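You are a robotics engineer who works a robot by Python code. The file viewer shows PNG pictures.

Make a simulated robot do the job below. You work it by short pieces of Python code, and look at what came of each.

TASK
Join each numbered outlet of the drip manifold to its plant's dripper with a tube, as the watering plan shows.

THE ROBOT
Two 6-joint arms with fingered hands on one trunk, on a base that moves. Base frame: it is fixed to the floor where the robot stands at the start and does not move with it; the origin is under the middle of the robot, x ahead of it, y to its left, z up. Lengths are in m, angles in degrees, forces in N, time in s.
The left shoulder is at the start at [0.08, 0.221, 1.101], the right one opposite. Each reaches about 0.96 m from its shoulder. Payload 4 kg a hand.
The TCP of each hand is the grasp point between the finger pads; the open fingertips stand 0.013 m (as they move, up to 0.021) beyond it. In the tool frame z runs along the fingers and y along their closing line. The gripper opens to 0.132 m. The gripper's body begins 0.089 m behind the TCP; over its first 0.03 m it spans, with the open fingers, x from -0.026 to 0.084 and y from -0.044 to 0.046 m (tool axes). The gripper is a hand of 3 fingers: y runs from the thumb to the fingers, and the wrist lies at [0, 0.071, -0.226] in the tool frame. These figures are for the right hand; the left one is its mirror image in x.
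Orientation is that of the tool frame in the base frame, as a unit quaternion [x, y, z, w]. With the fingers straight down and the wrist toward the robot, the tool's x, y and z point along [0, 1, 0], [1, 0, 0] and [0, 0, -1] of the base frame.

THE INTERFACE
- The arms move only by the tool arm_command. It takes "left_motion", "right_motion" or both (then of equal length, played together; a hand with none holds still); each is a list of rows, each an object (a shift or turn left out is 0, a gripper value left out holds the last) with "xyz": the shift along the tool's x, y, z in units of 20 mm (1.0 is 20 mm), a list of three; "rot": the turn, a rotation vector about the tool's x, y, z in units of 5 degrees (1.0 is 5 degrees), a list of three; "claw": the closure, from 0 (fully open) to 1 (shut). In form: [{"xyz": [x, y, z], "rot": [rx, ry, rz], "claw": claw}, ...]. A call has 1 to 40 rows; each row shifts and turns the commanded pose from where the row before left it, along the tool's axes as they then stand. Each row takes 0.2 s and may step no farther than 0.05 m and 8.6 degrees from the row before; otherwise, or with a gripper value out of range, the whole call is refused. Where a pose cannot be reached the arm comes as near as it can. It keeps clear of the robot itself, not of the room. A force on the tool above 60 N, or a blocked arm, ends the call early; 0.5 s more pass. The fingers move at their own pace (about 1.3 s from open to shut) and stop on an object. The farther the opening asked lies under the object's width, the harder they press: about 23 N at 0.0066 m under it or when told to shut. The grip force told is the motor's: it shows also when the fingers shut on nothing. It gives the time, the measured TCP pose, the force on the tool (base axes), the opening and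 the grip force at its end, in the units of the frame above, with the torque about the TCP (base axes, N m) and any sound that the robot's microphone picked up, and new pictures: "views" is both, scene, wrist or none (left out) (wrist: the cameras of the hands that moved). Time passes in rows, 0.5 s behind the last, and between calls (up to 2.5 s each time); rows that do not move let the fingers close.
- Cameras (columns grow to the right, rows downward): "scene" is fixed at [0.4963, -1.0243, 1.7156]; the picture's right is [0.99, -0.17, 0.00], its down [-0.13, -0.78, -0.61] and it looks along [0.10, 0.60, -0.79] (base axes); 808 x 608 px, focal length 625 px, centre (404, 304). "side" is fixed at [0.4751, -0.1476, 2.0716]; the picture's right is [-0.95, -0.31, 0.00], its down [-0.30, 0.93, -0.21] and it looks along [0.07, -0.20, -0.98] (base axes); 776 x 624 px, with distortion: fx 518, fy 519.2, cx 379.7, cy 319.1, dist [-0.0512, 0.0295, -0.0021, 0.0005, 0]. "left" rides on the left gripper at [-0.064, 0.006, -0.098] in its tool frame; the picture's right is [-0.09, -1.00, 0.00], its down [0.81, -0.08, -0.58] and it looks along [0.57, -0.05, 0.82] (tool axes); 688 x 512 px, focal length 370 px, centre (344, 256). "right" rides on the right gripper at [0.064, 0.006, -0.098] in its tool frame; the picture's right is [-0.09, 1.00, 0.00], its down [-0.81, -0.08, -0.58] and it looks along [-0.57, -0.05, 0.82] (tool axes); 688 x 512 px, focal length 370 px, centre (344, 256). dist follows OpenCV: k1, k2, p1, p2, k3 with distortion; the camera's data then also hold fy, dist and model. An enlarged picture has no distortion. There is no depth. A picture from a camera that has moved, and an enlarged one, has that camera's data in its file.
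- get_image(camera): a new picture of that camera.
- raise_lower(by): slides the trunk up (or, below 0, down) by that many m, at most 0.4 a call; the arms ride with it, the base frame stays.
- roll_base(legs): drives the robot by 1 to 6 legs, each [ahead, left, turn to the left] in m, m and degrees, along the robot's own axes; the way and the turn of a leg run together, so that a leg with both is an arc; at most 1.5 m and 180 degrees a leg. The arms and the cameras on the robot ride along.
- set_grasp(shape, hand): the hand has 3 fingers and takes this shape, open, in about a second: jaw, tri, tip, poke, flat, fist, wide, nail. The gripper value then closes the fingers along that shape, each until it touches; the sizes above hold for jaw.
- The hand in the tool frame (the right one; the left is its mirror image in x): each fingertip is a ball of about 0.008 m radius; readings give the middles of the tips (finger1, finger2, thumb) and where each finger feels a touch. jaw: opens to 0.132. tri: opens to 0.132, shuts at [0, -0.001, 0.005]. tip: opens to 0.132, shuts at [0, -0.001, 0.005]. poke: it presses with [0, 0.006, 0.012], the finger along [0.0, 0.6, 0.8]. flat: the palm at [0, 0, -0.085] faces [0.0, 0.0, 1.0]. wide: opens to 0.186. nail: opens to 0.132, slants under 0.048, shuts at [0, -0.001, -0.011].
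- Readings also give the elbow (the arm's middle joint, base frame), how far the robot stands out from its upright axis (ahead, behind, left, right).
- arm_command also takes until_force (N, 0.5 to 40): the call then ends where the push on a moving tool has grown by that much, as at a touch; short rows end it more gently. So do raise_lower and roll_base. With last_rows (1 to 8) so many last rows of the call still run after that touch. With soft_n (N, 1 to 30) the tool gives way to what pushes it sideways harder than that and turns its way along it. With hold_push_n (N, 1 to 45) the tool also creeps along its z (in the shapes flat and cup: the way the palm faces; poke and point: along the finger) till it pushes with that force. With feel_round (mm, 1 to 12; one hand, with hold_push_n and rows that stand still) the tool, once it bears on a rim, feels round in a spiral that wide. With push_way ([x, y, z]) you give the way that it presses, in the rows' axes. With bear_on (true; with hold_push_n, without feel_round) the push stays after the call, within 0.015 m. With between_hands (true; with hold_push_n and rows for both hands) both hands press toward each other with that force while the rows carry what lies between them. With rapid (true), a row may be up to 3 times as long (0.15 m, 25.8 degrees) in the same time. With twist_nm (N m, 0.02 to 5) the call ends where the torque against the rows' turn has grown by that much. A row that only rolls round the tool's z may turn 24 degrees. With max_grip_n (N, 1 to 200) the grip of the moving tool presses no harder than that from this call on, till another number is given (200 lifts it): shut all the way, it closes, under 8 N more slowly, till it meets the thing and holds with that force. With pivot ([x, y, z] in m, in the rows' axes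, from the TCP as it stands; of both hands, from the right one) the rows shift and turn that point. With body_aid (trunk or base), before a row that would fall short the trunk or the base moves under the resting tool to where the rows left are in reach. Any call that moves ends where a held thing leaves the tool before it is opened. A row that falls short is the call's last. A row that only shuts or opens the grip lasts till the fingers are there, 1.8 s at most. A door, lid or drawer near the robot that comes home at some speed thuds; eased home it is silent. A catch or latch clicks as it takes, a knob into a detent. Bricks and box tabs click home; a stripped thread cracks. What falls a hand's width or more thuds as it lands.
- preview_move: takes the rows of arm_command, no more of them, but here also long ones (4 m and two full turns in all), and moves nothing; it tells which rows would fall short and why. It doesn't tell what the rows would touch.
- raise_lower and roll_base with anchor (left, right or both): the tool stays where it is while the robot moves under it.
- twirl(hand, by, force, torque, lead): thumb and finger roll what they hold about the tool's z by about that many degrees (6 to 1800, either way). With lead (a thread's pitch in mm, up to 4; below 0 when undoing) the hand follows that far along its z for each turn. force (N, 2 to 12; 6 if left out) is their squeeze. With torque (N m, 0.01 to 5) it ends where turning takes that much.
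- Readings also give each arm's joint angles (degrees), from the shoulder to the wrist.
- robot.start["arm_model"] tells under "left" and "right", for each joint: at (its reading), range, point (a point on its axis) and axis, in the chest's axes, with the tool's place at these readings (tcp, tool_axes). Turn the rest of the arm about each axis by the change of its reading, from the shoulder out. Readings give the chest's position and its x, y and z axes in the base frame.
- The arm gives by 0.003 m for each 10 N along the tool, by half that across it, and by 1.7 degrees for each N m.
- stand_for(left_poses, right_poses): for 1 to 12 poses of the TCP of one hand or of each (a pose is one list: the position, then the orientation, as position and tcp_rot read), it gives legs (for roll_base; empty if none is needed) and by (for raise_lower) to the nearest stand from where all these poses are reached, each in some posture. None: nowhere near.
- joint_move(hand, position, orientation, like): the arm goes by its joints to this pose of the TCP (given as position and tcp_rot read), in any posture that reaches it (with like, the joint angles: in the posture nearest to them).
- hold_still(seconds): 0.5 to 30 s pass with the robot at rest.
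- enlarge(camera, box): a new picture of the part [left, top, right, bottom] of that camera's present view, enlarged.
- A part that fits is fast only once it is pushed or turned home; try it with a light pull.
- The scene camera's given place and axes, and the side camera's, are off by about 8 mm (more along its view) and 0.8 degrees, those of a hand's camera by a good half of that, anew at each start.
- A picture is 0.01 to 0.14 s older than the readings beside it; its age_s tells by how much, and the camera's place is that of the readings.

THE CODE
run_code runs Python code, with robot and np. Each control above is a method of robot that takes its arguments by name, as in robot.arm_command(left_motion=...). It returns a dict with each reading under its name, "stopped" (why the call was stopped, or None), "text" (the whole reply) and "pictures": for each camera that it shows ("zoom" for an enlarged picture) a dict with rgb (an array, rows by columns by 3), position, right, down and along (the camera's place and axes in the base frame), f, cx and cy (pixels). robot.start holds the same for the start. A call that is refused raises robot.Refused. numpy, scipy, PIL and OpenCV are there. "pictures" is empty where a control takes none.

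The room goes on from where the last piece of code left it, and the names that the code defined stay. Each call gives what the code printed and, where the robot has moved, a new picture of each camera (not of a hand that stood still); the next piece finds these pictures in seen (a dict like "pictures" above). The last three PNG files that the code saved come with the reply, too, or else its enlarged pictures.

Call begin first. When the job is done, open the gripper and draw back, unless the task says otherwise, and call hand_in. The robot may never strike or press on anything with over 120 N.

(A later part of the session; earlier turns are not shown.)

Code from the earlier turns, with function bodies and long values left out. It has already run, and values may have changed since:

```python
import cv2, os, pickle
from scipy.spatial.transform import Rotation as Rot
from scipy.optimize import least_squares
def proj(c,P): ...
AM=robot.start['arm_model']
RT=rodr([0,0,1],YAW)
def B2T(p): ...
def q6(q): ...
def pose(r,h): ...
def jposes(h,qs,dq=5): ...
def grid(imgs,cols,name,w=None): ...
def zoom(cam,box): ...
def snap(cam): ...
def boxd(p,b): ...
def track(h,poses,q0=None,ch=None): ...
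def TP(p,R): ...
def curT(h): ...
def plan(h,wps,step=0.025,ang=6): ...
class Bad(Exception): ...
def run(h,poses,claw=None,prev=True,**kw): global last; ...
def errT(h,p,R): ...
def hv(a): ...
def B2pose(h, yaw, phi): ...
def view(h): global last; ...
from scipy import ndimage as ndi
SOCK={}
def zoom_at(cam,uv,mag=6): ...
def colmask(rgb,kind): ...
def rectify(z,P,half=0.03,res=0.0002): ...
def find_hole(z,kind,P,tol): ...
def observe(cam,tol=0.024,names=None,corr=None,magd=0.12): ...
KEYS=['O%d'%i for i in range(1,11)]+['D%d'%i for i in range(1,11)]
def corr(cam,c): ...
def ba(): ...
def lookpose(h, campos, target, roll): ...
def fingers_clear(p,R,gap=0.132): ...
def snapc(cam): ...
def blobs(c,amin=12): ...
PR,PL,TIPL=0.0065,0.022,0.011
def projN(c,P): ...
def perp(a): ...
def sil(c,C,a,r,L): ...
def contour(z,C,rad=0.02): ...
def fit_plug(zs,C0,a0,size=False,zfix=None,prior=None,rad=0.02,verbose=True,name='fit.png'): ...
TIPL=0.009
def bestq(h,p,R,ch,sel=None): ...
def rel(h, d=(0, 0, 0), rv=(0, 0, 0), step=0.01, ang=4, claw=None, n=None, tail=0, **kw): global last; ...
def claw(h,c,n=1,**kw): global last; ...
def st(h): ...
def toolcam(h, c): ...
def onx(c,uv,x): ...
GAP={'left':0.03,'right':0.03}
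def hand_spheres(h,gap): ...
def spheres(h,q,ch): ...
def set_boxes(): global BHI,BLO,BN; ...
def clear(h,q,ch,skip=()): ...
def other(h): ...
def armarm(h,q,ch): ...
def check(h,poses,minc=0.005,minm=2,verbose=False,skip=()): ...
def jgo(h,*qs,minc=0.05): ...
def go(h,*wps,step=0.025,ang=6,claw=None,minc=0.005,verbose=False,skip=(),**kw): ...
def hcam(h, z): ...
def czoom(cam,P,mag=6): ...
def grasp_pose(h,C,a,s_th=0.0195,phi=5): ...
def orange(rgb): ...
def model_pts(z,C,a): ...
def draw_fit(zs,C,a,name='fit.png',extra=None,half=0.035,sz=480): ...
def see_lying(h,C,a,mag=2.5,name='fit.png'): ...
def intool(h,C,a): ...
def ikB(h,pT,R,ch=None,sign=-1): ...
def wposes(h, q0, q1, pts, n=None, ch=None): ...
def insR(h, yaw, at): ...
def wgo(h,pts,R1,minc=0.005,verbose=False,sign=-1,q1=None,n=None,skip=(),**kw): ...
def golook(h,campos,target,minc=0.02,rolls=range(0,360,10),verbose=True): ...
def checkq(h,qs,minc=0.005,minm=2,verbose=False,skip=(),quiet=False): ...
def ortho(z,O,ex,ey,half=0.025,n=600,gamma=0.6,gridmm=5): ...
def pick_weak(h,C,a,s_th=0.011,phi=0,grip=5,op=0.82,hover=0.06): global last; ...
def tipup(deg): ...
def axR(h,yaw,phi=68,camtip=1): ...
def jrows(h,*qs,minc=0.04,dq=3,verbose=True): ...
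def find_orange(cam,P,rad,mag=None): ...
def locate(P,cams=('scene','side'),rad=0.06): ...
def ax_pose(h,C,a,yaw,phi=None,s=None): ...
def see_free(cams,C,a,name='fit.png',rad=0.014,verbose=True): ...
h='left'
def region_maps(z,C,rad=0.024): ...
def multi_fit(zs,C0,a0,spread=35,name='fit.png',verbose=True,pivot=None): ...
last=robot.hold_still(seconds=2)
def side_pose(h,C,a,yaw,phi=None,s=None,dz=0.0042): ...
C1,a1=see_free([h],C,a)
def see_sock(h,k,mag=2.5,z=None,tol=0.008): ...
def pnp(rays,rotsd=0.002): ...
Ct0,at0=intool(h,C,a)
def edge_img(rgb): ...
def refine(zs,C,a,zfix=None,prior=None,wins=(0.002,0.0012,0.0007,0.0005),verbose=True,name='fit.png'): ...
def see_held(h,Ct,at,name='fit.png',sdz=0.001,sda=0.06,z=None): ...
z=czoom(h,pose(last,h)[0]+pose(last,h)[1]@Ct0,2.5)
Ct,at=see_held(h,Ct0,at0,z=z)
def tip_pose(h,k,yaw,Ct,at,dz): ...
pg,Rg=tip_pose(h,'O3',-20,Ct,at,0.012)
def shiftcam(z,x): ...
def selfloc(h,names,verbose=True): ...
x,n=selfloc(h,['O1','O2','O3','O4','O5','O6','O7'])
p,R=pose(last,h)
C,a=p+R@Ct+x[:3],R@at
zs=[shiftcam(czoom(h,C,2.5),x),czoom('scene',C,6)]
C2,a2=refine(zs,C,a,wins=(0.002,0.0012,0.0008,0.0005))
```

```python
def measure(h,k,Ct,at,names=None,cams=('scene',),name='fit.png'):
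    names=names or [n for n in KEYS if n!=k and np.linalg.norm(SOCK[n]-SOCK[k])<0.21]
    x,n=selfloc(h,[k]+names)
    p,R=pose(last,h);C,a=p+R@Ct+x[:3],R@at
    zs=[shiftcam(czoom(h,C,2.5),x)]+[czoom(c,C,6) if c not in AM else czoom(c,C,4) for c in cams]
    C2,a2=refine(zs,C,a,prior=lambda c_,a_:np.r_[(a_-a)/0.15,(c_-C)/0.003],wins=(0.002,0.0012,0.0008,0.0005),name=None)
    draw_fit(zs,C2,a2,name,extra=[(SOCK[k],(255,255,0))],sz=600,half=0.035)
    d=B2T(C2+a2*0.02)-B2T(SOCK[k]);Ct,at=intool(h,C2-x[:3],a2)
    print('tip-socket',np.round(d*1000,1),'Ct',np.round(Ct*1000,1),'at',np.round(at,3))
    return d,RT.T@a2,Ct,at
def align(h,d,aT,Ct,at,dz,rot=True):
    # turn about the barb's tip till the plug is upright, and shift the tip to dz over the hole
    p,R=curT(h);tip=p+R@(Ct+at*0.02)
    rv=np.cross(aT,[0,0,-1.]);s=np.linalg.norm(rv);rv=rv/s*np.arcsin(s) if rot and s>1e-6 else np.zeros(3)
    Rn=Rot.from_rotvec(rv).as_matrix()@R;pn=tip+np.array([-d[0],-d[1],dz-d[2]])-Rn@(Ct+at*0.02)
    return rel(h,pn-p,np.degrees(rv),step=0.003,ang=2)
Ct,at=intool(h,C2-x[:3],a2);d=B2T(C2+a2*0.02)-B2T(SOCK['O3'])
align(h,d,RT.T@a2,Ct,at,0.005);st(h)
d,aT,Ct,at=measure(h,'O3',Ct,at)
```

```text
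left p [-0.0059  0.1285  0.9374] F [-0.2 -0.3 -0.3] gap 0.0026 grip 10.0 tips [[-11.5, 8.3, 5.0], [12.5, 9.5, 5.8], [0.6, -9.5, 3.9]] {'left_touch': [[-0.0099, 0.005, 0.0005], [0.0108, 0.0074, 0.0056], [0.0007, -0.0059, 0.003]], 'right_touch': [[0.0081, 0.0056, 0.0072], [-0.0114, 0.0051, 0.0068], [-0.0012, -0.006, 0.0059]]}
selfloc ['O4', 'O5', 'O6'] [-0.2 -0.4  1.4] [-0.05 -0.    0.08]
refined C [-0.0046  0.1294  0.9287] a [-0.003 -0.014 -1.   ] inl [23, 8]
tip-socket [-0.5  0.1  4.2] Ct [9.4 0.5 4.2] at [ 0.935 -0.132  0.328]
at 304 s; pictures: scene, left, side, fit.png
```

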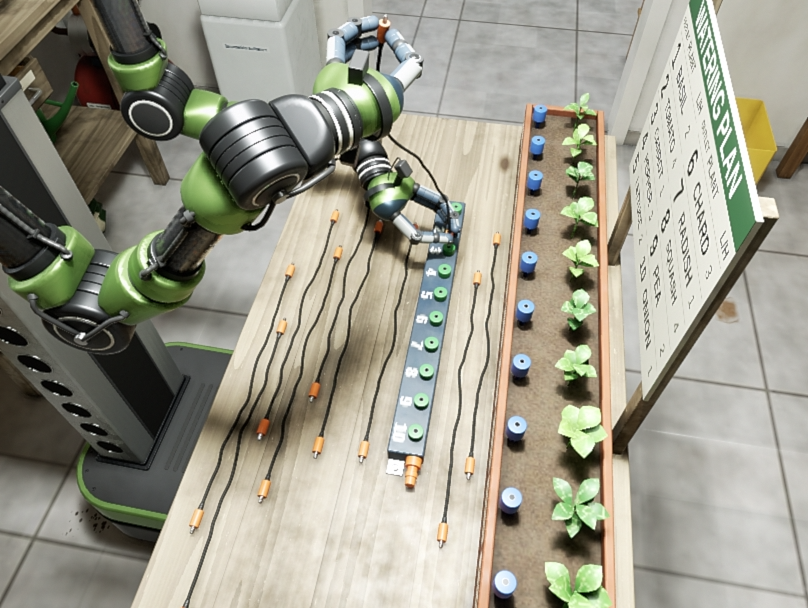

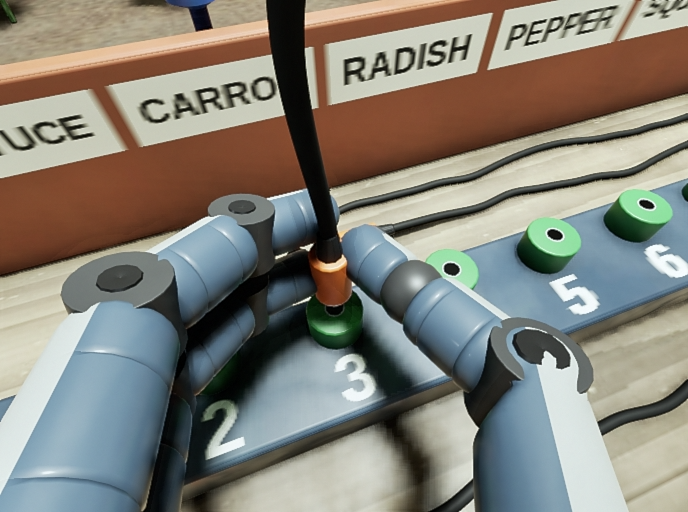

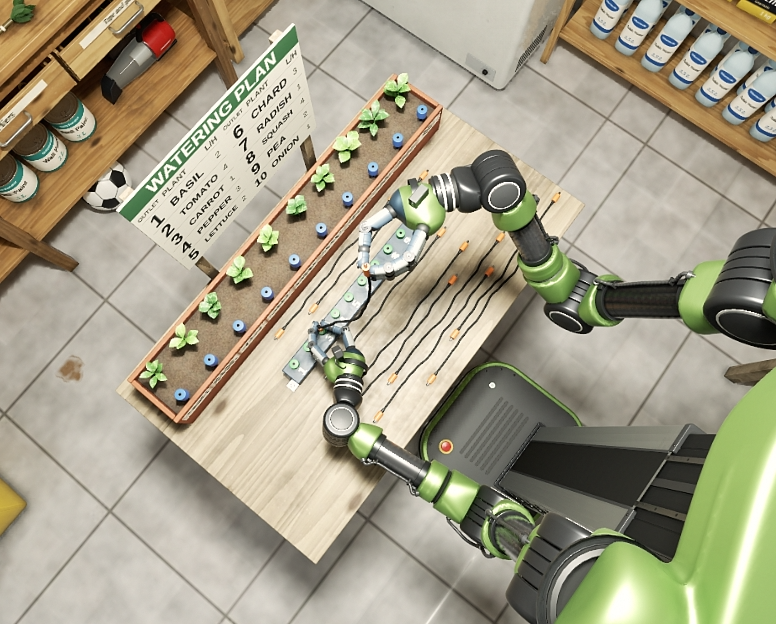

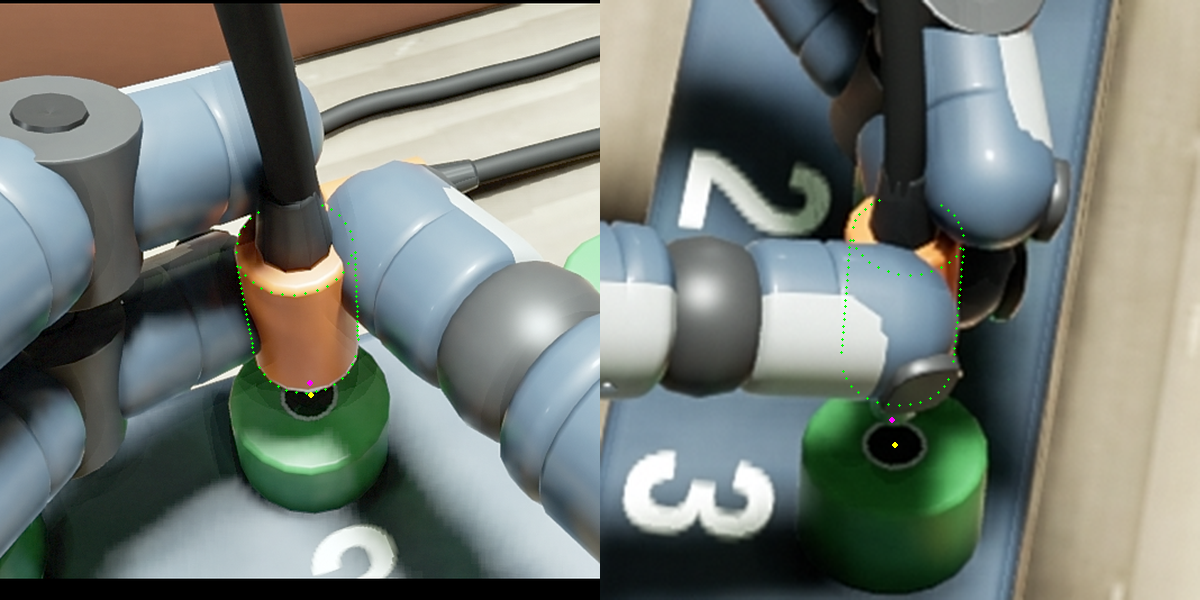

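```python
z0=curT(h)[0][2]
def FT(h): return RT.T@np.array(last[h+'_force'])
for i in range(16):
    rel(h,[0.0004 if i==0 else 0,0,-0.001],tail=3)
    F=FT(h);print(i+1,round((z0-curT(h)[0][2])*1000,1),np.round(F,1),last[h+'_finger_force'],last.get('heard'),np.round(np.array([t if t else [np.nan]*3 for t in last.get(h+'_touch',[None]*3)])*1000).tolist())
    if F[2]>6 or last['stopped'] or last.get('heard'): break
P=SOCK['O3']+[0,0,0.01]
grid([czoom(h,P,2.5)['rgb'],czoom('scene',P,6)['rgb']],2,'b.png')
```

```text
1 0.2 [ 0.3 -0.3  0.5] 11.2 None [[-10.0, 6.0, 0.0], [11.0, 8.0, 5.0], [1.0, -5.0, 1.0]]
2 1.6 [ 0.7 -0.4 -0.3] 10.7 None [[-10.0, 5.0, 1.0], [11.0, 7.0, 4.0], [1.0, -5.0, 2.0]]
3 1.5 [0.1 1.  0.4] 10.1 None [[-10.0, 5.0, -0.0], [11.0, 8.0, 5.0], [1.0, -5.0, 2.0]]
4 1.6 [0.3 0.2 0. ] 10.3 None [[-10.0, 6.0, 0.0], [10.0, 7.0, 5.0], [1.0, -4.0, 2.0]]
5 4.5 [-0.3  0.1  0.2] 9.9 None [[-10.0, 5.0, 0.0], [11.0, 8.0, 5.0], [2.0, -4.0, 2.0]]
6 4.3 [0.1 0.9 0.1] 10.6 None [[-10.0, 5.0, -0.0], [11.0, 7.0, 6.0], [1.0, -5.0, 2.0]]
7 5.2 [0.7 0.4 0. ] 10.3 None [[-10.0, 5.0, 0.0], [10.0, 7.0, 6.0], [1.0, -5.0, 2.0]]
8 5.5 [-0.1 -0.6  0.9] 10.6 None [[-11.0, 6.0, -0.0], [12.0, 6.0, 6.0], [1.0, -5.0, 2.0]]
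9 7.0 [0.1 0.3 3.2] 14.8 None [[-9.0, 6.0, -1.0], [11.0, 6.0, 5.0], [1.0, -4.0, 2.0]]
10 7.7 [-0.8  0.   3.2] 14.5 None [[-9.0, 5.0, -1.0], [11.0, 7.0, 5.0], [1.0, -4.0, 2.0]]
11 7.9 [0.3 0.2 4.7] 14.7 None [[-10.0, 6.0, -1.0], [10.0, 8.0, 5.0], [1.0, -4.0, 2.0]]
12 7.7 [-0.5  0.   4.5] 15.0 None [[-10.0, 4.0, -1.0], [11.0, 7.0, 6.0], [1.0, -4.0, 2.0]]
13 8.2 [-0.5  0.5  5.7] 14.9 None [[-10.0, 5.0, -1.0], [12.0, 7.0, 5.0], [1.0, -5.0, 2.0]]
14 10.1 [0.1 0.  7.8] 14.6 None [[-10.0, 6.0, -1.0], [11.0, 7.0, 4.0], [1.0, -4.0, 3.0]]
at 316 s; pictures: scene, left, side, b.png
```

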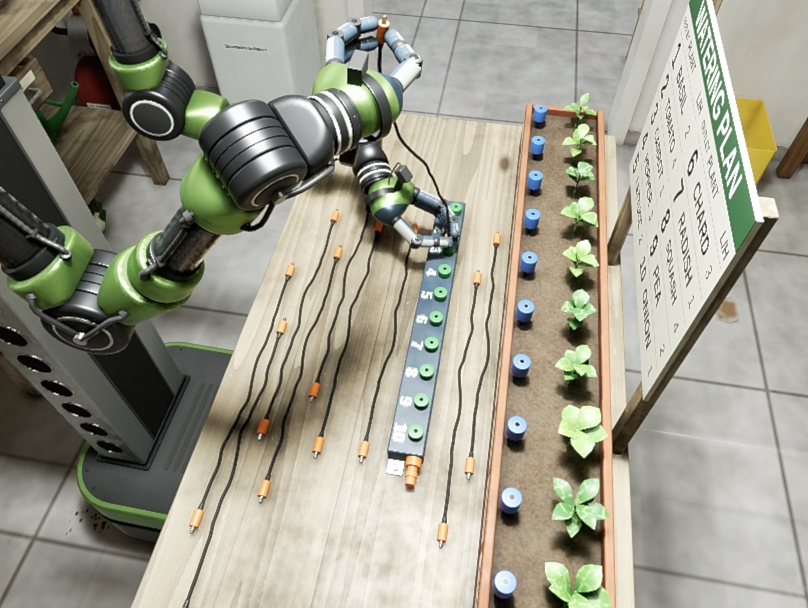

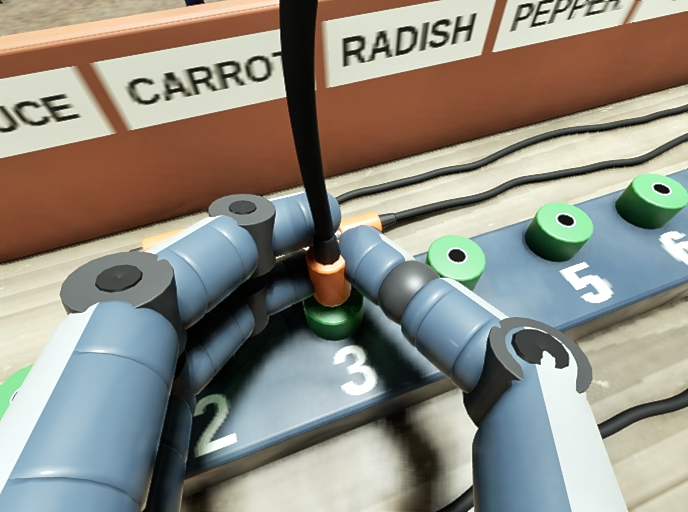

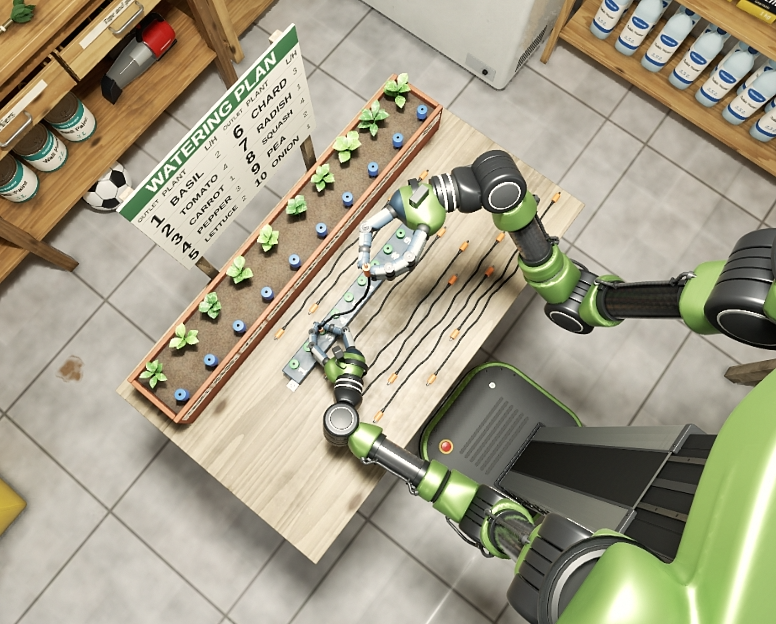

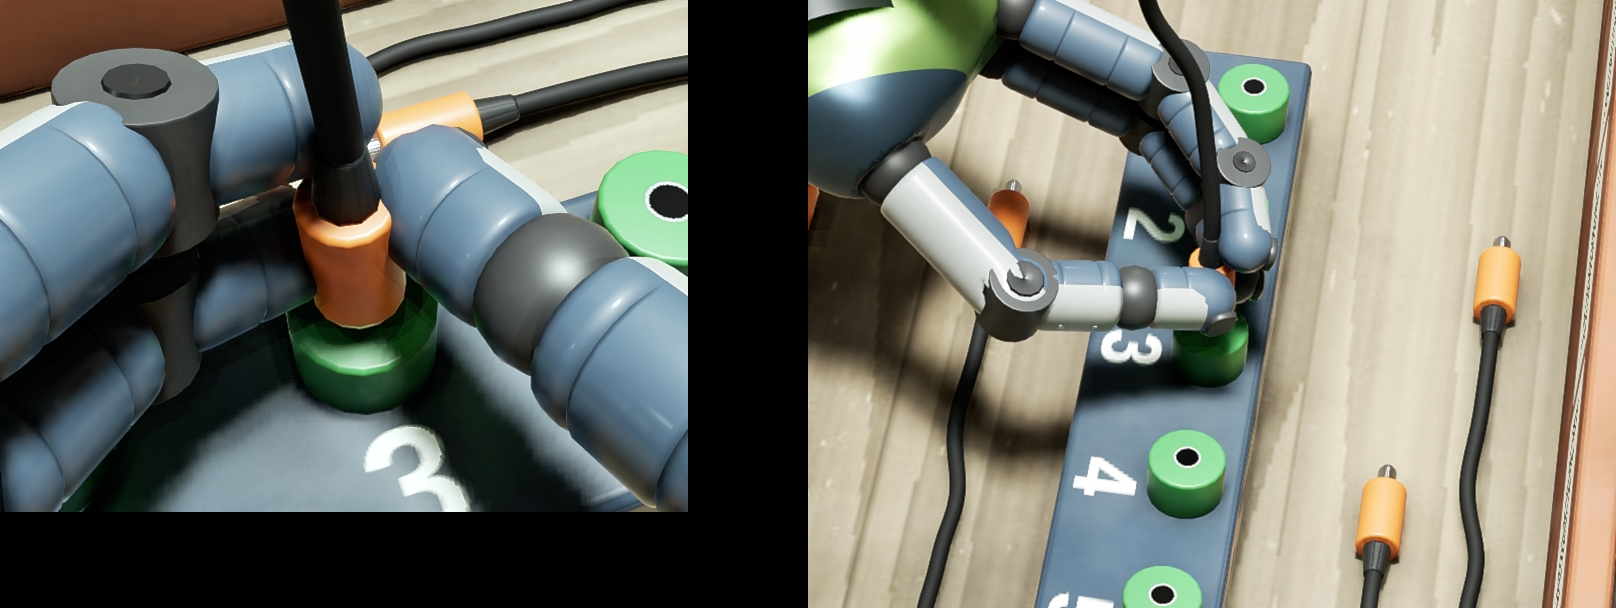

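```python
def seat(h,k,gap0=0.004,cams=None,x=None,name='fit.png',a0=None):
    # height of the plug's shoulder over the socket's top, plug axis through the hole
    zs=[]
    for c in cams or [h]:
        z=czoom(c,SOCK[k]+[0,0,0.012],2.5 if c in AM else 6)
        if c in AM:
            xx=x if x is not None else selfloc(c,[n for n in KEYS if n!=k and np.linalg.norm(SOCK[n]-SOCK[k])<0.21],verbose=False)[0]
            z=shiftcam(z,xx)
        zs.append(z)
    def prior(C,a):
        d=np.cross(SOCK[k]-C,a);return np.r_[d/0.00015,a[:2]/0.08]
    best=None
    for g in (0.0,0.002,0.004,0.006):
        C,a=refine(zs,SOCK[k]+[0,0,PL/2+g],np.array([0,0,-1.]),prior=prior,name=None,verbose=False,wins=(0.0015,0.001,0.0006,0.0005))
        if best is None or sum(refine.inl)>best[0]: best=(sum(refine.inl),C,a,refine.inl)
    _,C,a,inl=best;g=(C+a*PL/2-SOCK[k])[2]
    ims=draw_fit(zs,C,a,name,extra=[(SOCK[k],(255,255,0))],sz=500,half=0.028);seat.ims=ims
    print(k,'shoulder gap mm',round(g*1000,1),'tilt',np.round(np.degrees((RT.T@a)[:2]),1),inl);return g
seat(h,'O3',name='fit0.png')
for i in range(8):
    rel(h,[0,0,-0.001],tail=3)
    F=FT(h);print(i+15,round((z0-curT(h)[0][2])*1000,1),np.round(F,1),last[h+'_finger_force'],last.get('heard'),np.round(np.array([t if t else [np.nan]*3 for t in last.get(h+'_touch',[None]*3)])*1000).tolist())
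    if F[2]>13 or last['stopped'] or last.get('heard'): break
seat(h,'O3')
```

```text
O3 shoulder gap mm 3.0 tilt [-1.1 -1.8] [27]
15 10.3 [-0.7  0.5  8.1] 14.6 None [[-10.0, 4.0, -2.0], [11.0, 7.0, 5.0], [2.0, -3.0, 1.0]]
16 9.4 [0.1 0.4 9.8] 15.8 None [[-8.0, 6.0, -2.0], [10.0, 7.0, 5.0], [-0.0, -5.0, 2.0]]
17 9.9 [ 0.3 -0.8 10.2] 15.1 None [[-10.0, 6.0, -2.0], [11.0, 7.0, 6.0], [1.0, -4.0, 2.0]]
18 10.9 [-0.3  0.4 12. ] 15.3 None [[-10.0, 6.0, -2.0], [11.0, 7.0, 5.0], [1.0, -4.0, 3.0]]
19 14.6 [ 0.4 -0.7  8.3] 15.4 snap [[-8.0, 6.0, -2.0], [12.0, 7.0, 5.0], [1.0, -4.0, 2.0]]
O3 shoulder gap mm -0.2 tilt [-0.1 -1.8] [28]
at 321 s; pictures: scene, left, side, fit0.png, fit.png
```

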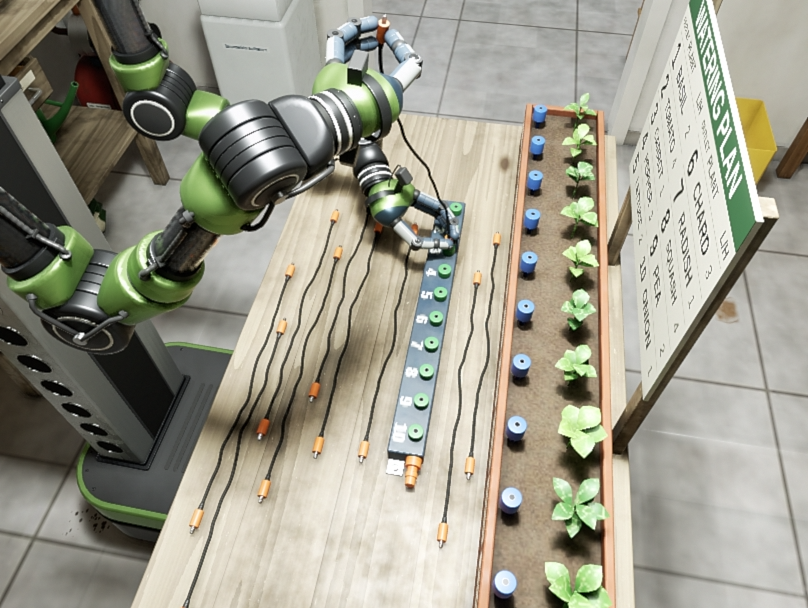

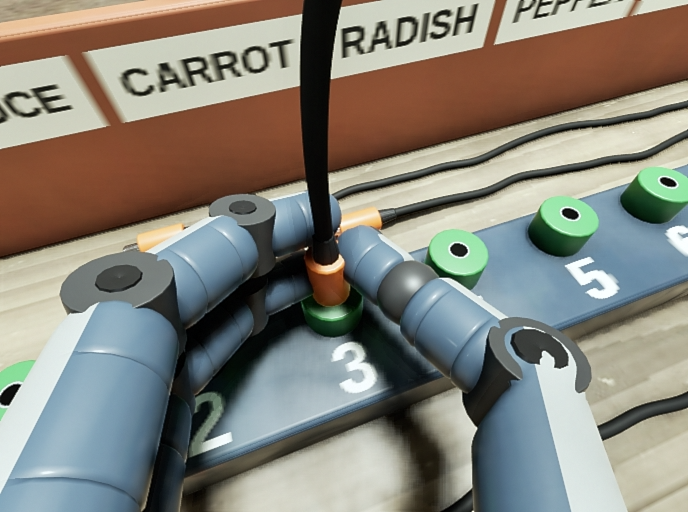

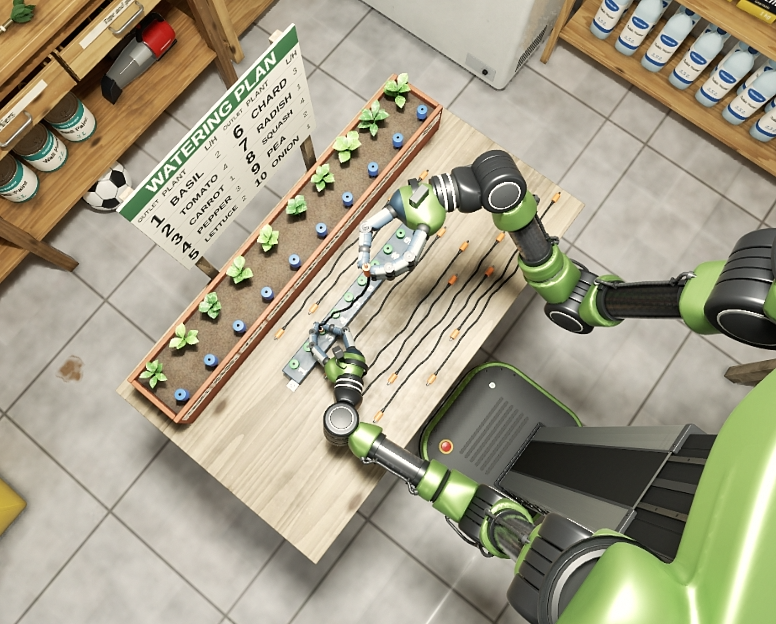

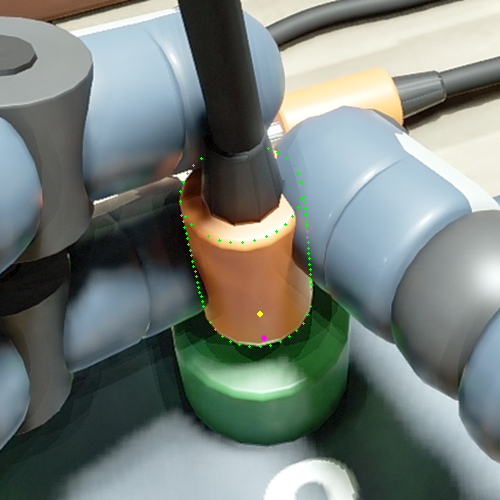

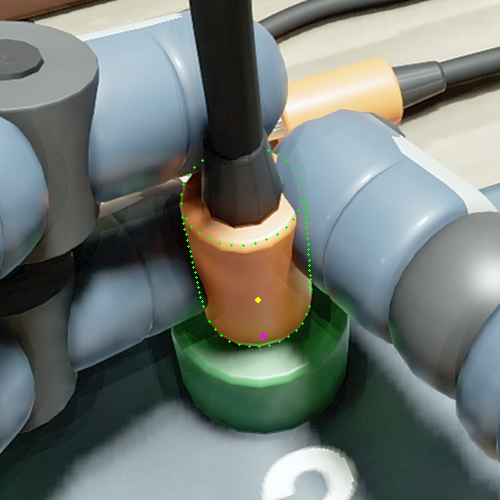

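```python
for i in range(12):
    rel(h,[0,0,0.001],tail=3)
    F=FT(h);print(i,round((z0-curT(h)[0][2])*1000,1),np.round(F,1),last[h+'_finger_force'],last.get('heard'))
    if F[2]<-2.5 or last['stopped'] or last.get('heard'): break
rel(h,[0,0,-0.001],tail=2)
claw(h,0.82,n=2);GAP[h]=0.024
p,R=curT(h);go(h,(p-0.05*hv(-20)+[0,0,0.02],R),step=0.008,minc=-0.003,verbose=True)
seat(h,'O3',cams=[h,'scene'])
```

```text
0 14.6 [-0.6 -0.3  9.3] 14.8 None
1 14.6 [ 0.2 -1.3  7.1] 14.9 None
2 14.5 [ 1.2 -1.   6. ] 14.9 None
3 11.9 [ 2.1 -1.8  2.1] 15.1 None
4 11.6 [ 0.5 -0.7  0.3] 11.2 None
5 11.3 [ 0.8 -1.2 -0.4] 10.7 None
6 10.8 [ 0.6 -0.7 -0.4] 10.4 None
7 9.8 [ 1.6 -1.5  0.3] 14.9 None
8 9.5 [ 4.  -1.1  0.3] 14.9 None
9 6.3 [ 4.7 -1.4 -0.4] 15.8 None
10 4.9 [ 4.4 -0.4  0. ] 14.7 None
11 4.4 [ 4.6  0.3 -0.2] 15.0 None
left margin 41 clear (0.0129, 'f0', 'outl') arms (0.266, 'cam', 'f0') dq 2 end [ 12. -10. 100.  70. -74.  13.]
O3 shoulder gap mm 1.7 tilt [5.8 0. ] [45, 55]
at 339 s; pictures: scene, left, side, fit.png
```

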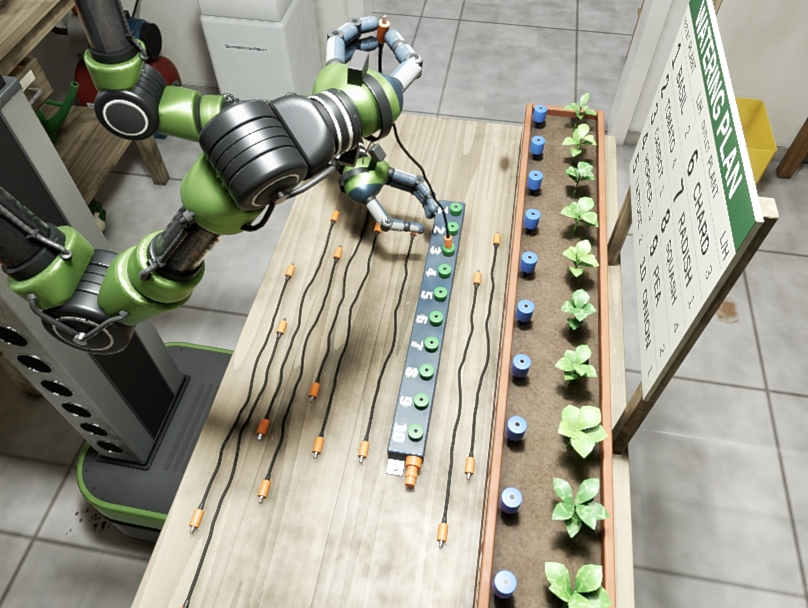

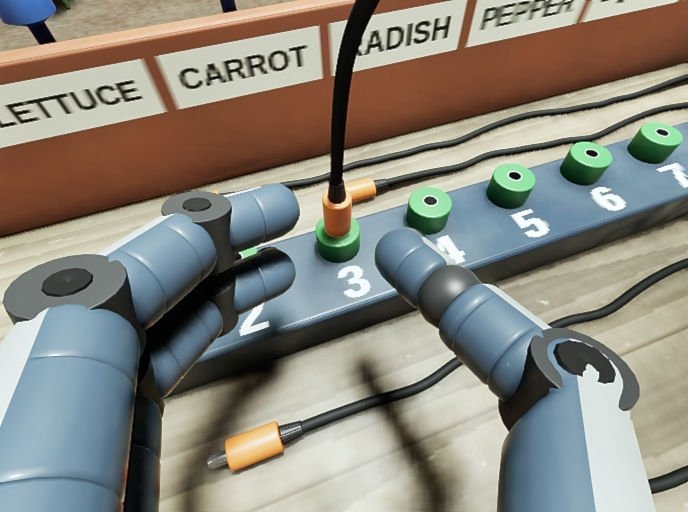

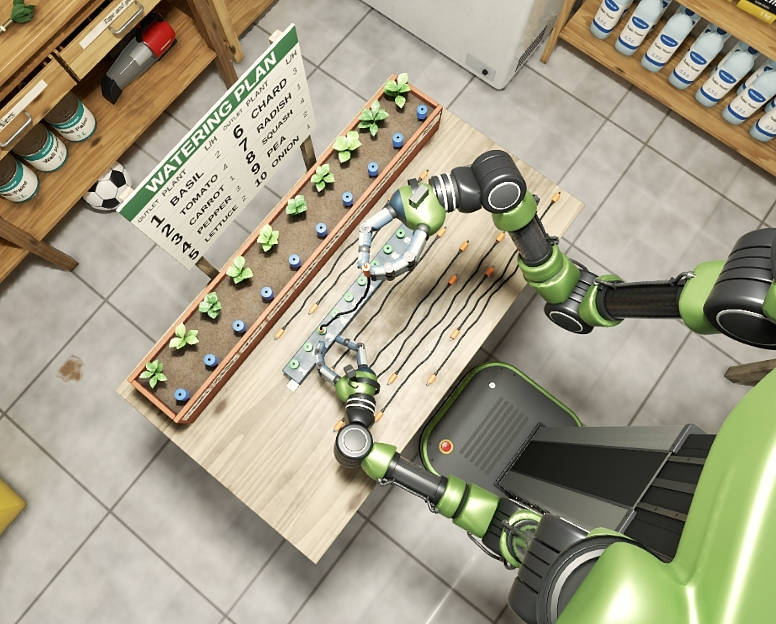

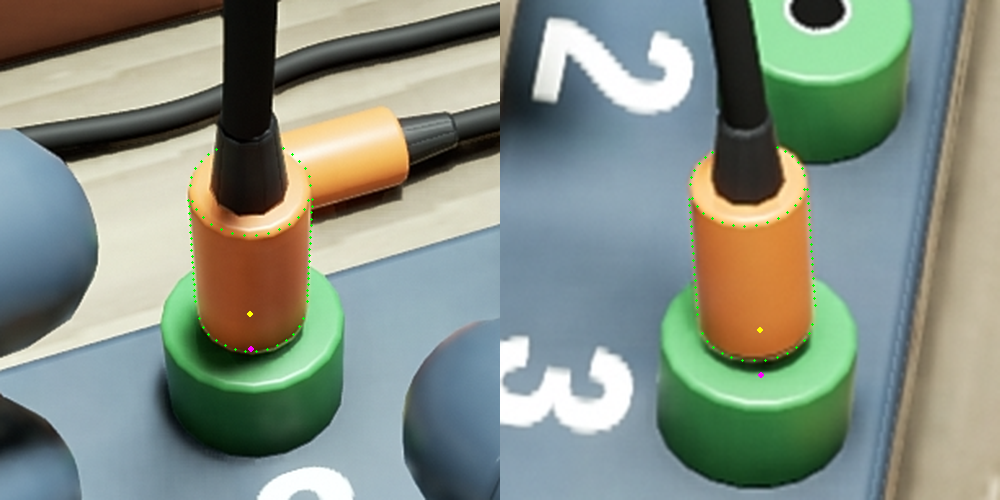

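```python
C,a=see_free([h],SOCK['O3']+[0,0,0.0127],RT@[0.1,0,-0.995])
pg,Rg,v=side_pose(h,C,np.array([0,0,-1.]),-20,phi=6,s=0.0185)
go(h,(pg-0.02*v+[0,0,0.004],Rg),(pg,Rg),step=0.006,minc=-0.003,verbose=True)
C,a=see_free([h],C,a);print(intool(h,C,a))
pg,Rg,v=side_pose(h,C,np.array([0,0,-1.]),-20,phi=6,s=0.0185);e,er=errT(h,pg,Rg);print(e);rel(h,-e/1000,step=0.003)
claw(h,1.0,n=3,max_grip_n=15);st(h);z0=curT(h)[0][2]
def touches(h): return np.round(np.array([t if t else [np.nan]*3 for t in last.get(h+'_touch',[None]*3)])*1000).tolist()
for i in range(12):
    rel(h,[0,0,-0.001],tail=3)
    F=FT(h);print(i+1,round((z0-curT(h)[0][2])*1000,1),np.round(F,1),last[h+'_finger_force'],last.get('heard'),touches(h))
    if F[2]>13 or last['stopped'] or last.get('heard'): break
seat(h,'O3',name='fit0.png')
claw(h,0.82,n=3);st(h)
seat(h,'O3')
```

```text
refined C [-0.04    0.1374  0.959 ] a [ 0.286  0.249 -0.925] inl [18]
left margin 41 clear (0.0421, 'f0', 'outl') arms (0.271, 'cam', 'f0') dq 5 end [ 12. -10.  92.  88. -71.  -3.]
refined C [-0.0292  0.1369  0.9476] a [ 0.112  0.234 -0.966] inl [15]
(array([0.0182, 0.0021, 0.0156]), array([0.9573, 0.2595, 0.1271]))
[-9.7  1.  11.8]
left p [-0.0338  0.1381  0.9567] F [-0.1  0.4  0.4] gap 0.0 grip 14.9 tips [[-12.6, 0.9, 3.8], [11.8, 1.2, 4.2], [0.4, -3.6, 2.4]] {'right_touch': [[0.0073, 0.0056, 0.0072], [-0.0112, 0.0045, 0.007], [-0.0009, -0.0067, 0.0069]]}
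1 1.0 [ 0.1 -0.3  0. ] 15.4 None [[nan, nan, nan], [nan, nan, nan], [nan, nan, nan]]
2 3.6 [-0.3  0.6 -0.1] 15.1 None [[nan, nan, nan], [nan, nan, nan], [nan, nan, nan]]
3 4.0 [0.3 0.4 0.3] 15.0 None [[nan, nan, nan], [nan, nan, nan], [nan, nan, nan]]
4 5.1 [-0.2 -0.4 -0.7] 14.8 None [[nan, nan, nan], [nan, nan, nan], [nan, nan, nan]]
5 5.2 [-0.5 -0.6 -0.3] 15.3 None [[nan, nan, nan], [nan, nan, nan], [nan, nan, nan]]
6 7.7 [-1.1 -0.3 -0.7] 15.5 None [[nan, nan, nan], [nan, nan, nan], [nan, nan, nan]]
7 7.8 [-0.8  0.5 -0.2] 14.5 None [[nan, nan, nan], [nan, nan, nan], [nan, nan, nan]]
8 10.2 [ 0.5  0.6 -0.1] 14.6 None [[nan, nan, nan], [nan, nan, nan], [nan, nan, nan]]
9 11.3 [-0.6 -0.   0.2] 15.5 None [[nan, nan, nan], [nan, nan, nan], [nan, nan, nan]]
10 10.7 [-0.2  0.8 -0.3] 15.2 None [[nan, nan, nan], [nan, nan, nan], [nan, nan, nan]]
11 12.4 [-0.   0.1 -0.3] 14.9 None [[nan, nan, nan], [nan, nan, nan], [nan, nan, nan]]
12 12.6 [-0.4  0.7 -0.6] 14.9 None [[nan, nan, nan], [nan, nan, nan], [nan, nan, nan]]
O3 shoulder gap mm 2.4 tilt [0.9 2.6] [4]
left p [-0.0346  0.1381  0.9441] F [ 0.4 -0.3 -1. ] gap 0.0244 grip 0.0 tips [[-12.0, 19.3, 4.2], [11.8, 19.0, 4.9], [-0.6, -20.7, 4.2]] {'right_touch': [[0.0074, 0.0058, 0.0068], [-0.0105, 0.0049, 0.0066], [-0.0011, -0.0051, 0.0064]]}
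O3 shoulder gap mm 0.4 tilt [1.7 1.8] [47]
at 357 s; pictures: scene, left, side, fit0.png, fit.png
```

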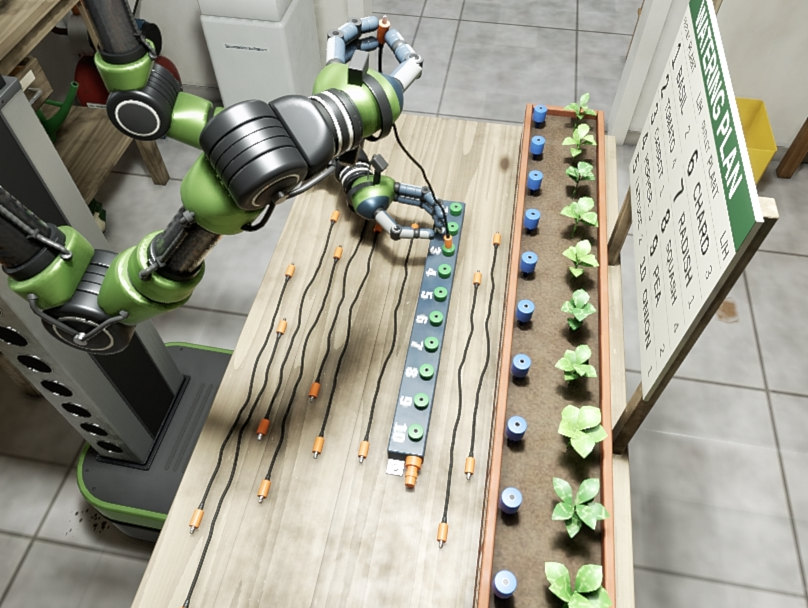

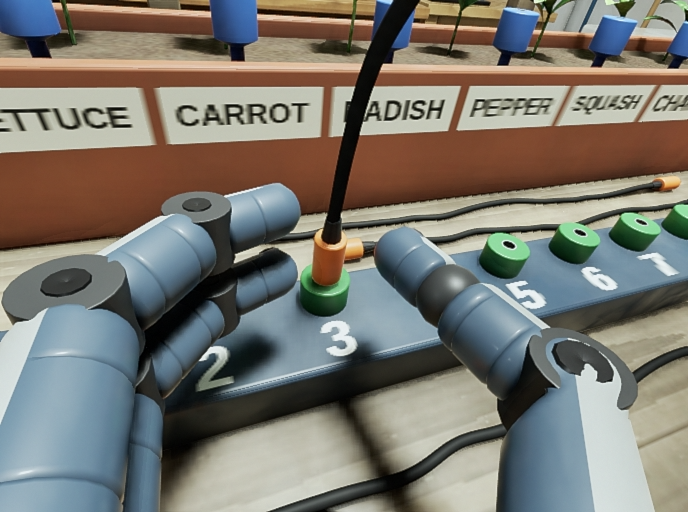

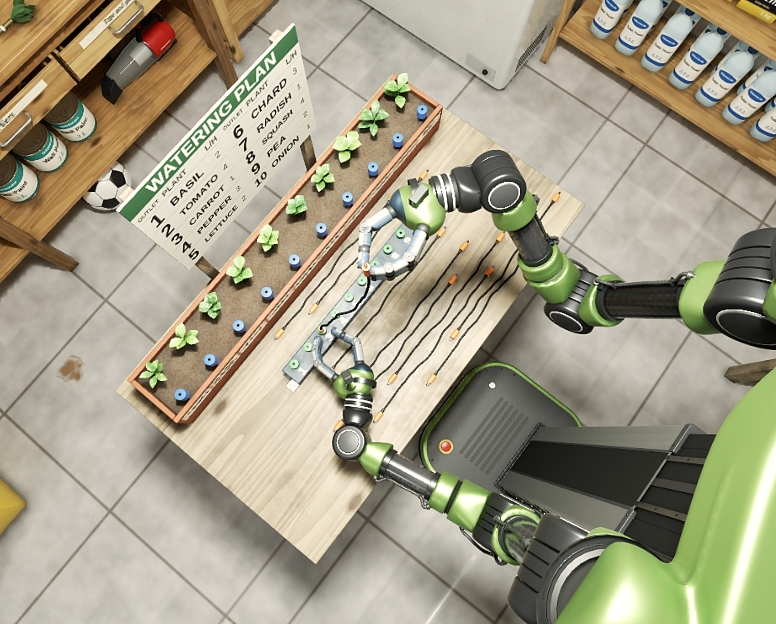

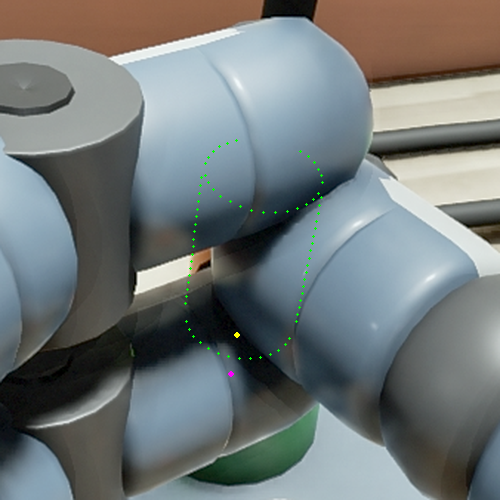

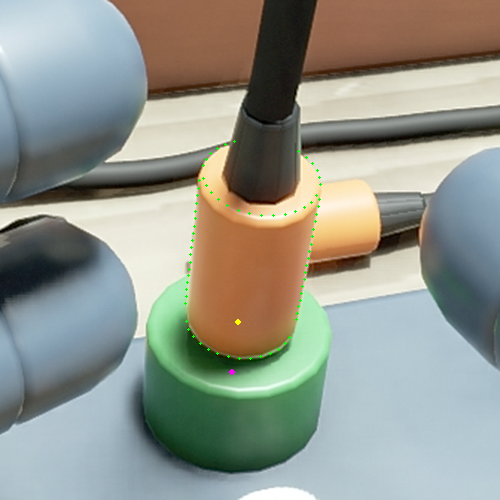

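```python
def near(k,r=0.21): return [n for n in KEYS if n!=k and np.linalg.norm(SOCK[n]-SOCK[k])<r]
def need_hold(h):
    t=last.get(h+'_touch')
    if not t or sum(x is not None for x in t)<3: raise Bad('no three-finger hold: %s'%t)
g=seat(h,'O3',cams=[h,'scene'],name='fit0.png')
C=SOCK['O3']+[0,0,PL/2+g]+RT@[-0.001,0,0];dn=np.array([0,0,-1.])
x,n=selfloc(h,near('O3'))
pg,Rg,v=side_pose(h,C-x[:3],dn,-20,phi=6,s=0.0185)
go(h,(pg-0.015*v+[0,0,0.004],Rg),(pg,Rg),step=0.006,minc=-0.003,verbose=True)
x,n=selfloc(h,near('O3'))
pg,Rg,v=side_pose(h,C-x[:3],dn,-20,phi=6,s=0.0185);e,er=errT(h,pg,Rg);print(e);rel(h,-e/1000,step=0.003)
claw(h,1.0,n=3,max_grip_n=15);st(h);need_hold(h);z0=curT(h)[0][2]
for i in range(12):
    rel(h,[0,0,-0.001],tail=3)
    F=FT(h);print(i+1,round((z0-curT(h)[0][2])*1000,1),np.round(F,1),last[h+'_finger_force'],last.get('heard'),touches(h))
    if F[2]>13 or last['stopped'] or last.get('heard'): break
seat(h,'O3')
```

```text
O3 shoulder gap mm 1.5 tilt [ 5.9 -0.1] [47, 49]
selfloc ['O5', 'O6', 'O7'] [ 0.3 -0.5 -1. ] [ 0.05  0.   -0.03]
left margin 45 clear (0.0017, 'f0', 'outl') arms (0.296, 'elbow', 'elbow') dq 2 end [ 10.  -3.  78.  91. -69. -10.]
selfloc ['O5', 'O6'] [-0.8 -0.8 -0.1] [ 0.01  0.   -0.02]
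[ 0.4  0.5 -0.8]
left p [-0.0102  0.1299  0.9264] F [ 1.2 -0.3  1. ] gap 0.0093 grip 15.4 tips [[-12.0, 7.8, 4.9], [11.9, 11.5, 5.9], [0.2, -12.6, 3.6]] {'left_touch': [[-0.0106, 0.0022, 0.0035], [0.0114, 0.0053, 0.0053], [-0.0004, -0.0077, 0.0044]], 'right_touch': [[0.0081, 0.0052, 0.0078], [-0.0111, 0.0047, 0.0069], [-0.0004, -0.0064, 0.007]]}
1 0.2 [-0.7 -0.4  2.3] 14.9 None [[-10.0, 3.0, 3.0], [11.0, 6.0, 6.0], [-0.0, -7.0, 4.0]]
2 0.4 [-0.7 -0.1  5.3] 15.0 None [[-10.0, 2.0, 3.0], [11.0, 6.0, 6.0], [-0.0, -6.0, 4.0]]
3 1.4 [-1.7  0.3  7.8] 15.5 None [[-10.0, 2.0, 3.0], [11.0, 6.0, 6.0], [0.0, -7.0, 4.0]]
4 1.4 [-0.5 -0.3  7.2] 15.0 None [[-10.0, 2.0, 4.0], [11.0, 6.0, 6.0], [0.0, -6.0, 4.0]]
5 1.8 [-0.1  0.1 10.5] 14.5 None [[-11.0, 3.0, 3.0], [11.0, 6.0, 6.0], [-0.0, -7.0, 5.0]]
6 1.3 [0.4 1.6 9.1] 15.5 None [[-11.0, 2.0, 2.0], [10.0, 5.0, 6.0], [1.0, -7.0, 4.0]]
7 1.9 [-1.  -1.1 10.9] 14.8 None [[-11.0, 3.0, 3.0], [10.0, 6.0, 6.0], [-0.0, -7.0, 4.0]]
8 2.1 [-0.8 -0.2 12.3] 14.8 None [[-10.0, 3.0, 5.0], [11.0, 6.0, 6.0], [0.0, -6.0, 4.0]]
9 2.3 [-1.3  0.2 13.8] 14.7 None [[-11.0, 3.0, 4.0], [10.0, 6.0, 6.0], [0.0, -7.0, 4.0]]
O3 shoulder gap mm -0.8 tilt [0.6 1. ] [33]
at 369 s; pictures: scene, left, side, fit0.png, fit.png
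```

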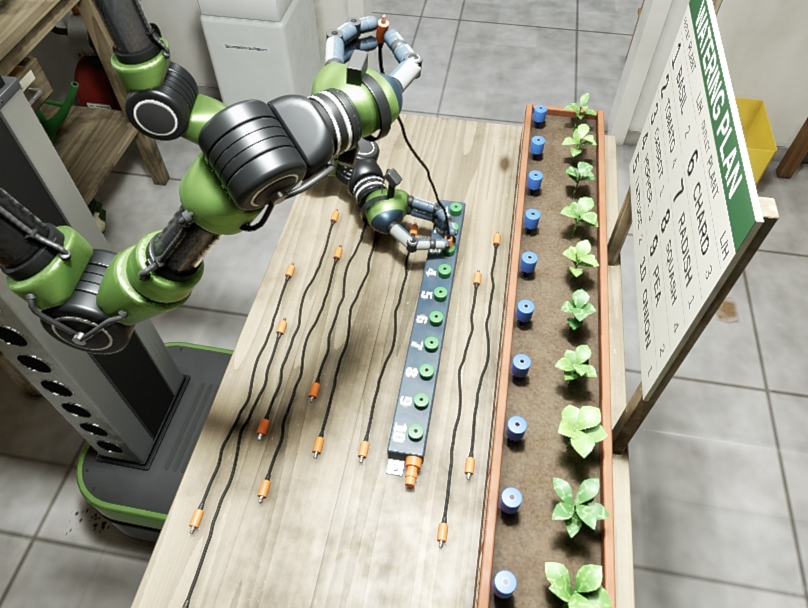

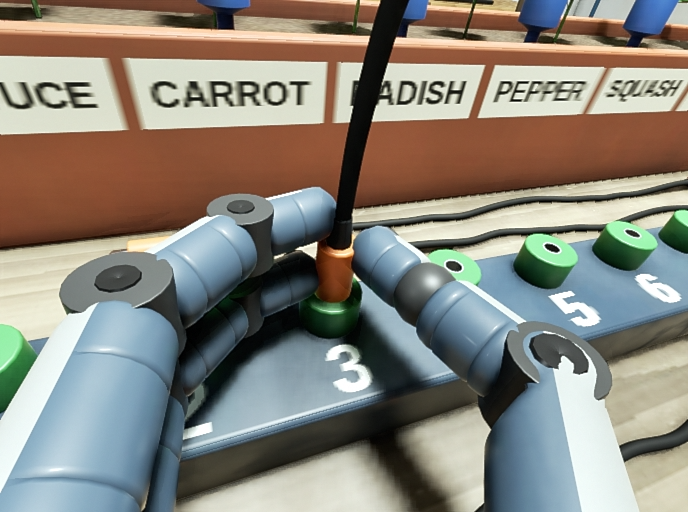

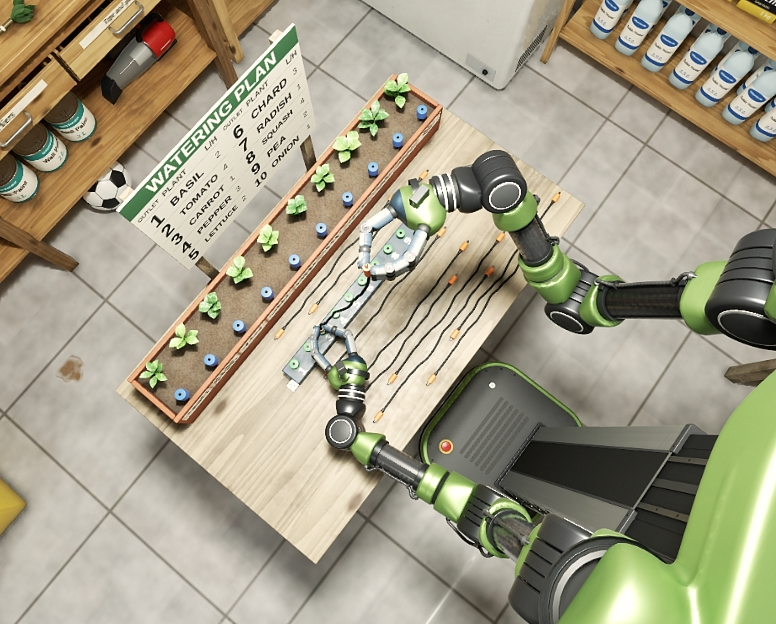

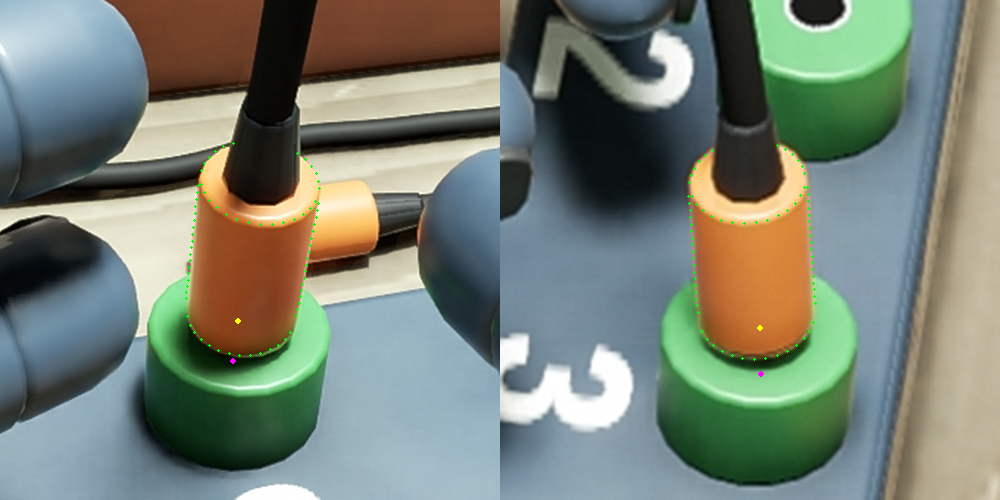

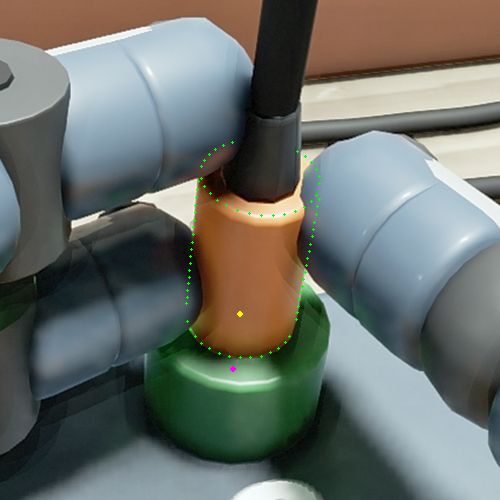

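```python
for i in range(14):
    rel(h,[0,0,0.001],tail=3)
    F=FT(h);print(i,round((z0-curT(h)[0][2])*1000,1),np.round(F,1),last[h+'_finger_force'],last.get('heard'),touches(h))
    if F[2]<-2.5 or last['stopped'] or last.get('heard'): break
rel(h,[0,0,-0.002],tail=2);print(FT(h))
claw(h,0.82,n=2);GAP[h]=0.024
p,R=curT(h);go(h,(p-0.04*hv(-20)+[0,0,0.02],R),step=0.008,minc=-0.005,verbose=True)
seat(h,'O3',cams=[h,'scene'])
```

```text
0 2.2 [-0.   0.1 11.8] 14.8 None [[-10.0, 3.0, 4.0], [11.0, 6.0, 6.0], [-0.0, -7.0, 4.0]]
1 2.1 [-0.1  0.3 10. ] 15.2 None [[-11.0, 3.0, 4.0], [10.0, 6.0, 6.0], [0.0, -6.0, 4.0]]
2 2.0 [ 0.4 -0.3  8.6] 15.2 None [[-11.0, 4.0, 4.0], [11.0, 7.0, 6.0], [0.0, -6.0, 5.0]]
3 1.9 [0.6 0.  6.3] 15.0 None [[-10.0, 4.0, 4.0], [11.0, 6.0, 6.0], [0.0, -7.0, 5.0]]
4 1.7 [ 2.9 -0.1  3. ] 15.5 None [[-11.0, 3.0, 4.0], [11.0, 6.0, 6.0], [0.0, -7.0, 4.0]]
5 1.7 [0.  0.2 3.1] 14.4 None [[-11.0, 3.0, 4.0], [11.0, 6.0, 6.0], [0.0, -7.0, 4.0]]
6 1.5 [0.7 0.2 0.9] 15.1 None [[-12.0, 3.0, 4.0], [11.0, 6.0, 6.0], [0.0, -7.0, 4.0]]
7 2.6 [1.7 0.3 0.6] 15.0 None [[-11.0, 2.0, 4.0], [11.0, 6.0, 5.0], [0.0, -7.0, 4.0]]
8 2.2 [-0.8  0.2 -1.9] 15.2 None [[-10.0, 3.0, 3.0], [11.0, 6.0, 5.0], [0.0, -8.0, 3.0]]
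9 0.2 [ 0.1 -0.5 -3.5] 14.8 None [[-12.0, 3.0, 4.0], [11.0, 6.0, 5.0], [0.0, -8.0, 4.0]]
[-0.4775  0.1484  0.4   ]
left margin 43 clear (0.0046, 'f0', 'outl') arms (0.297, 'elbow', 'elbow') dq 2 end [ 13.  -9.  88.  89. -72.  -6.]
O3 shoulder gap mm 1.3 tilt [ 2.2 -1.6] [43, 57]
at 383 s; pictures: scene, left, side, fit.png
```

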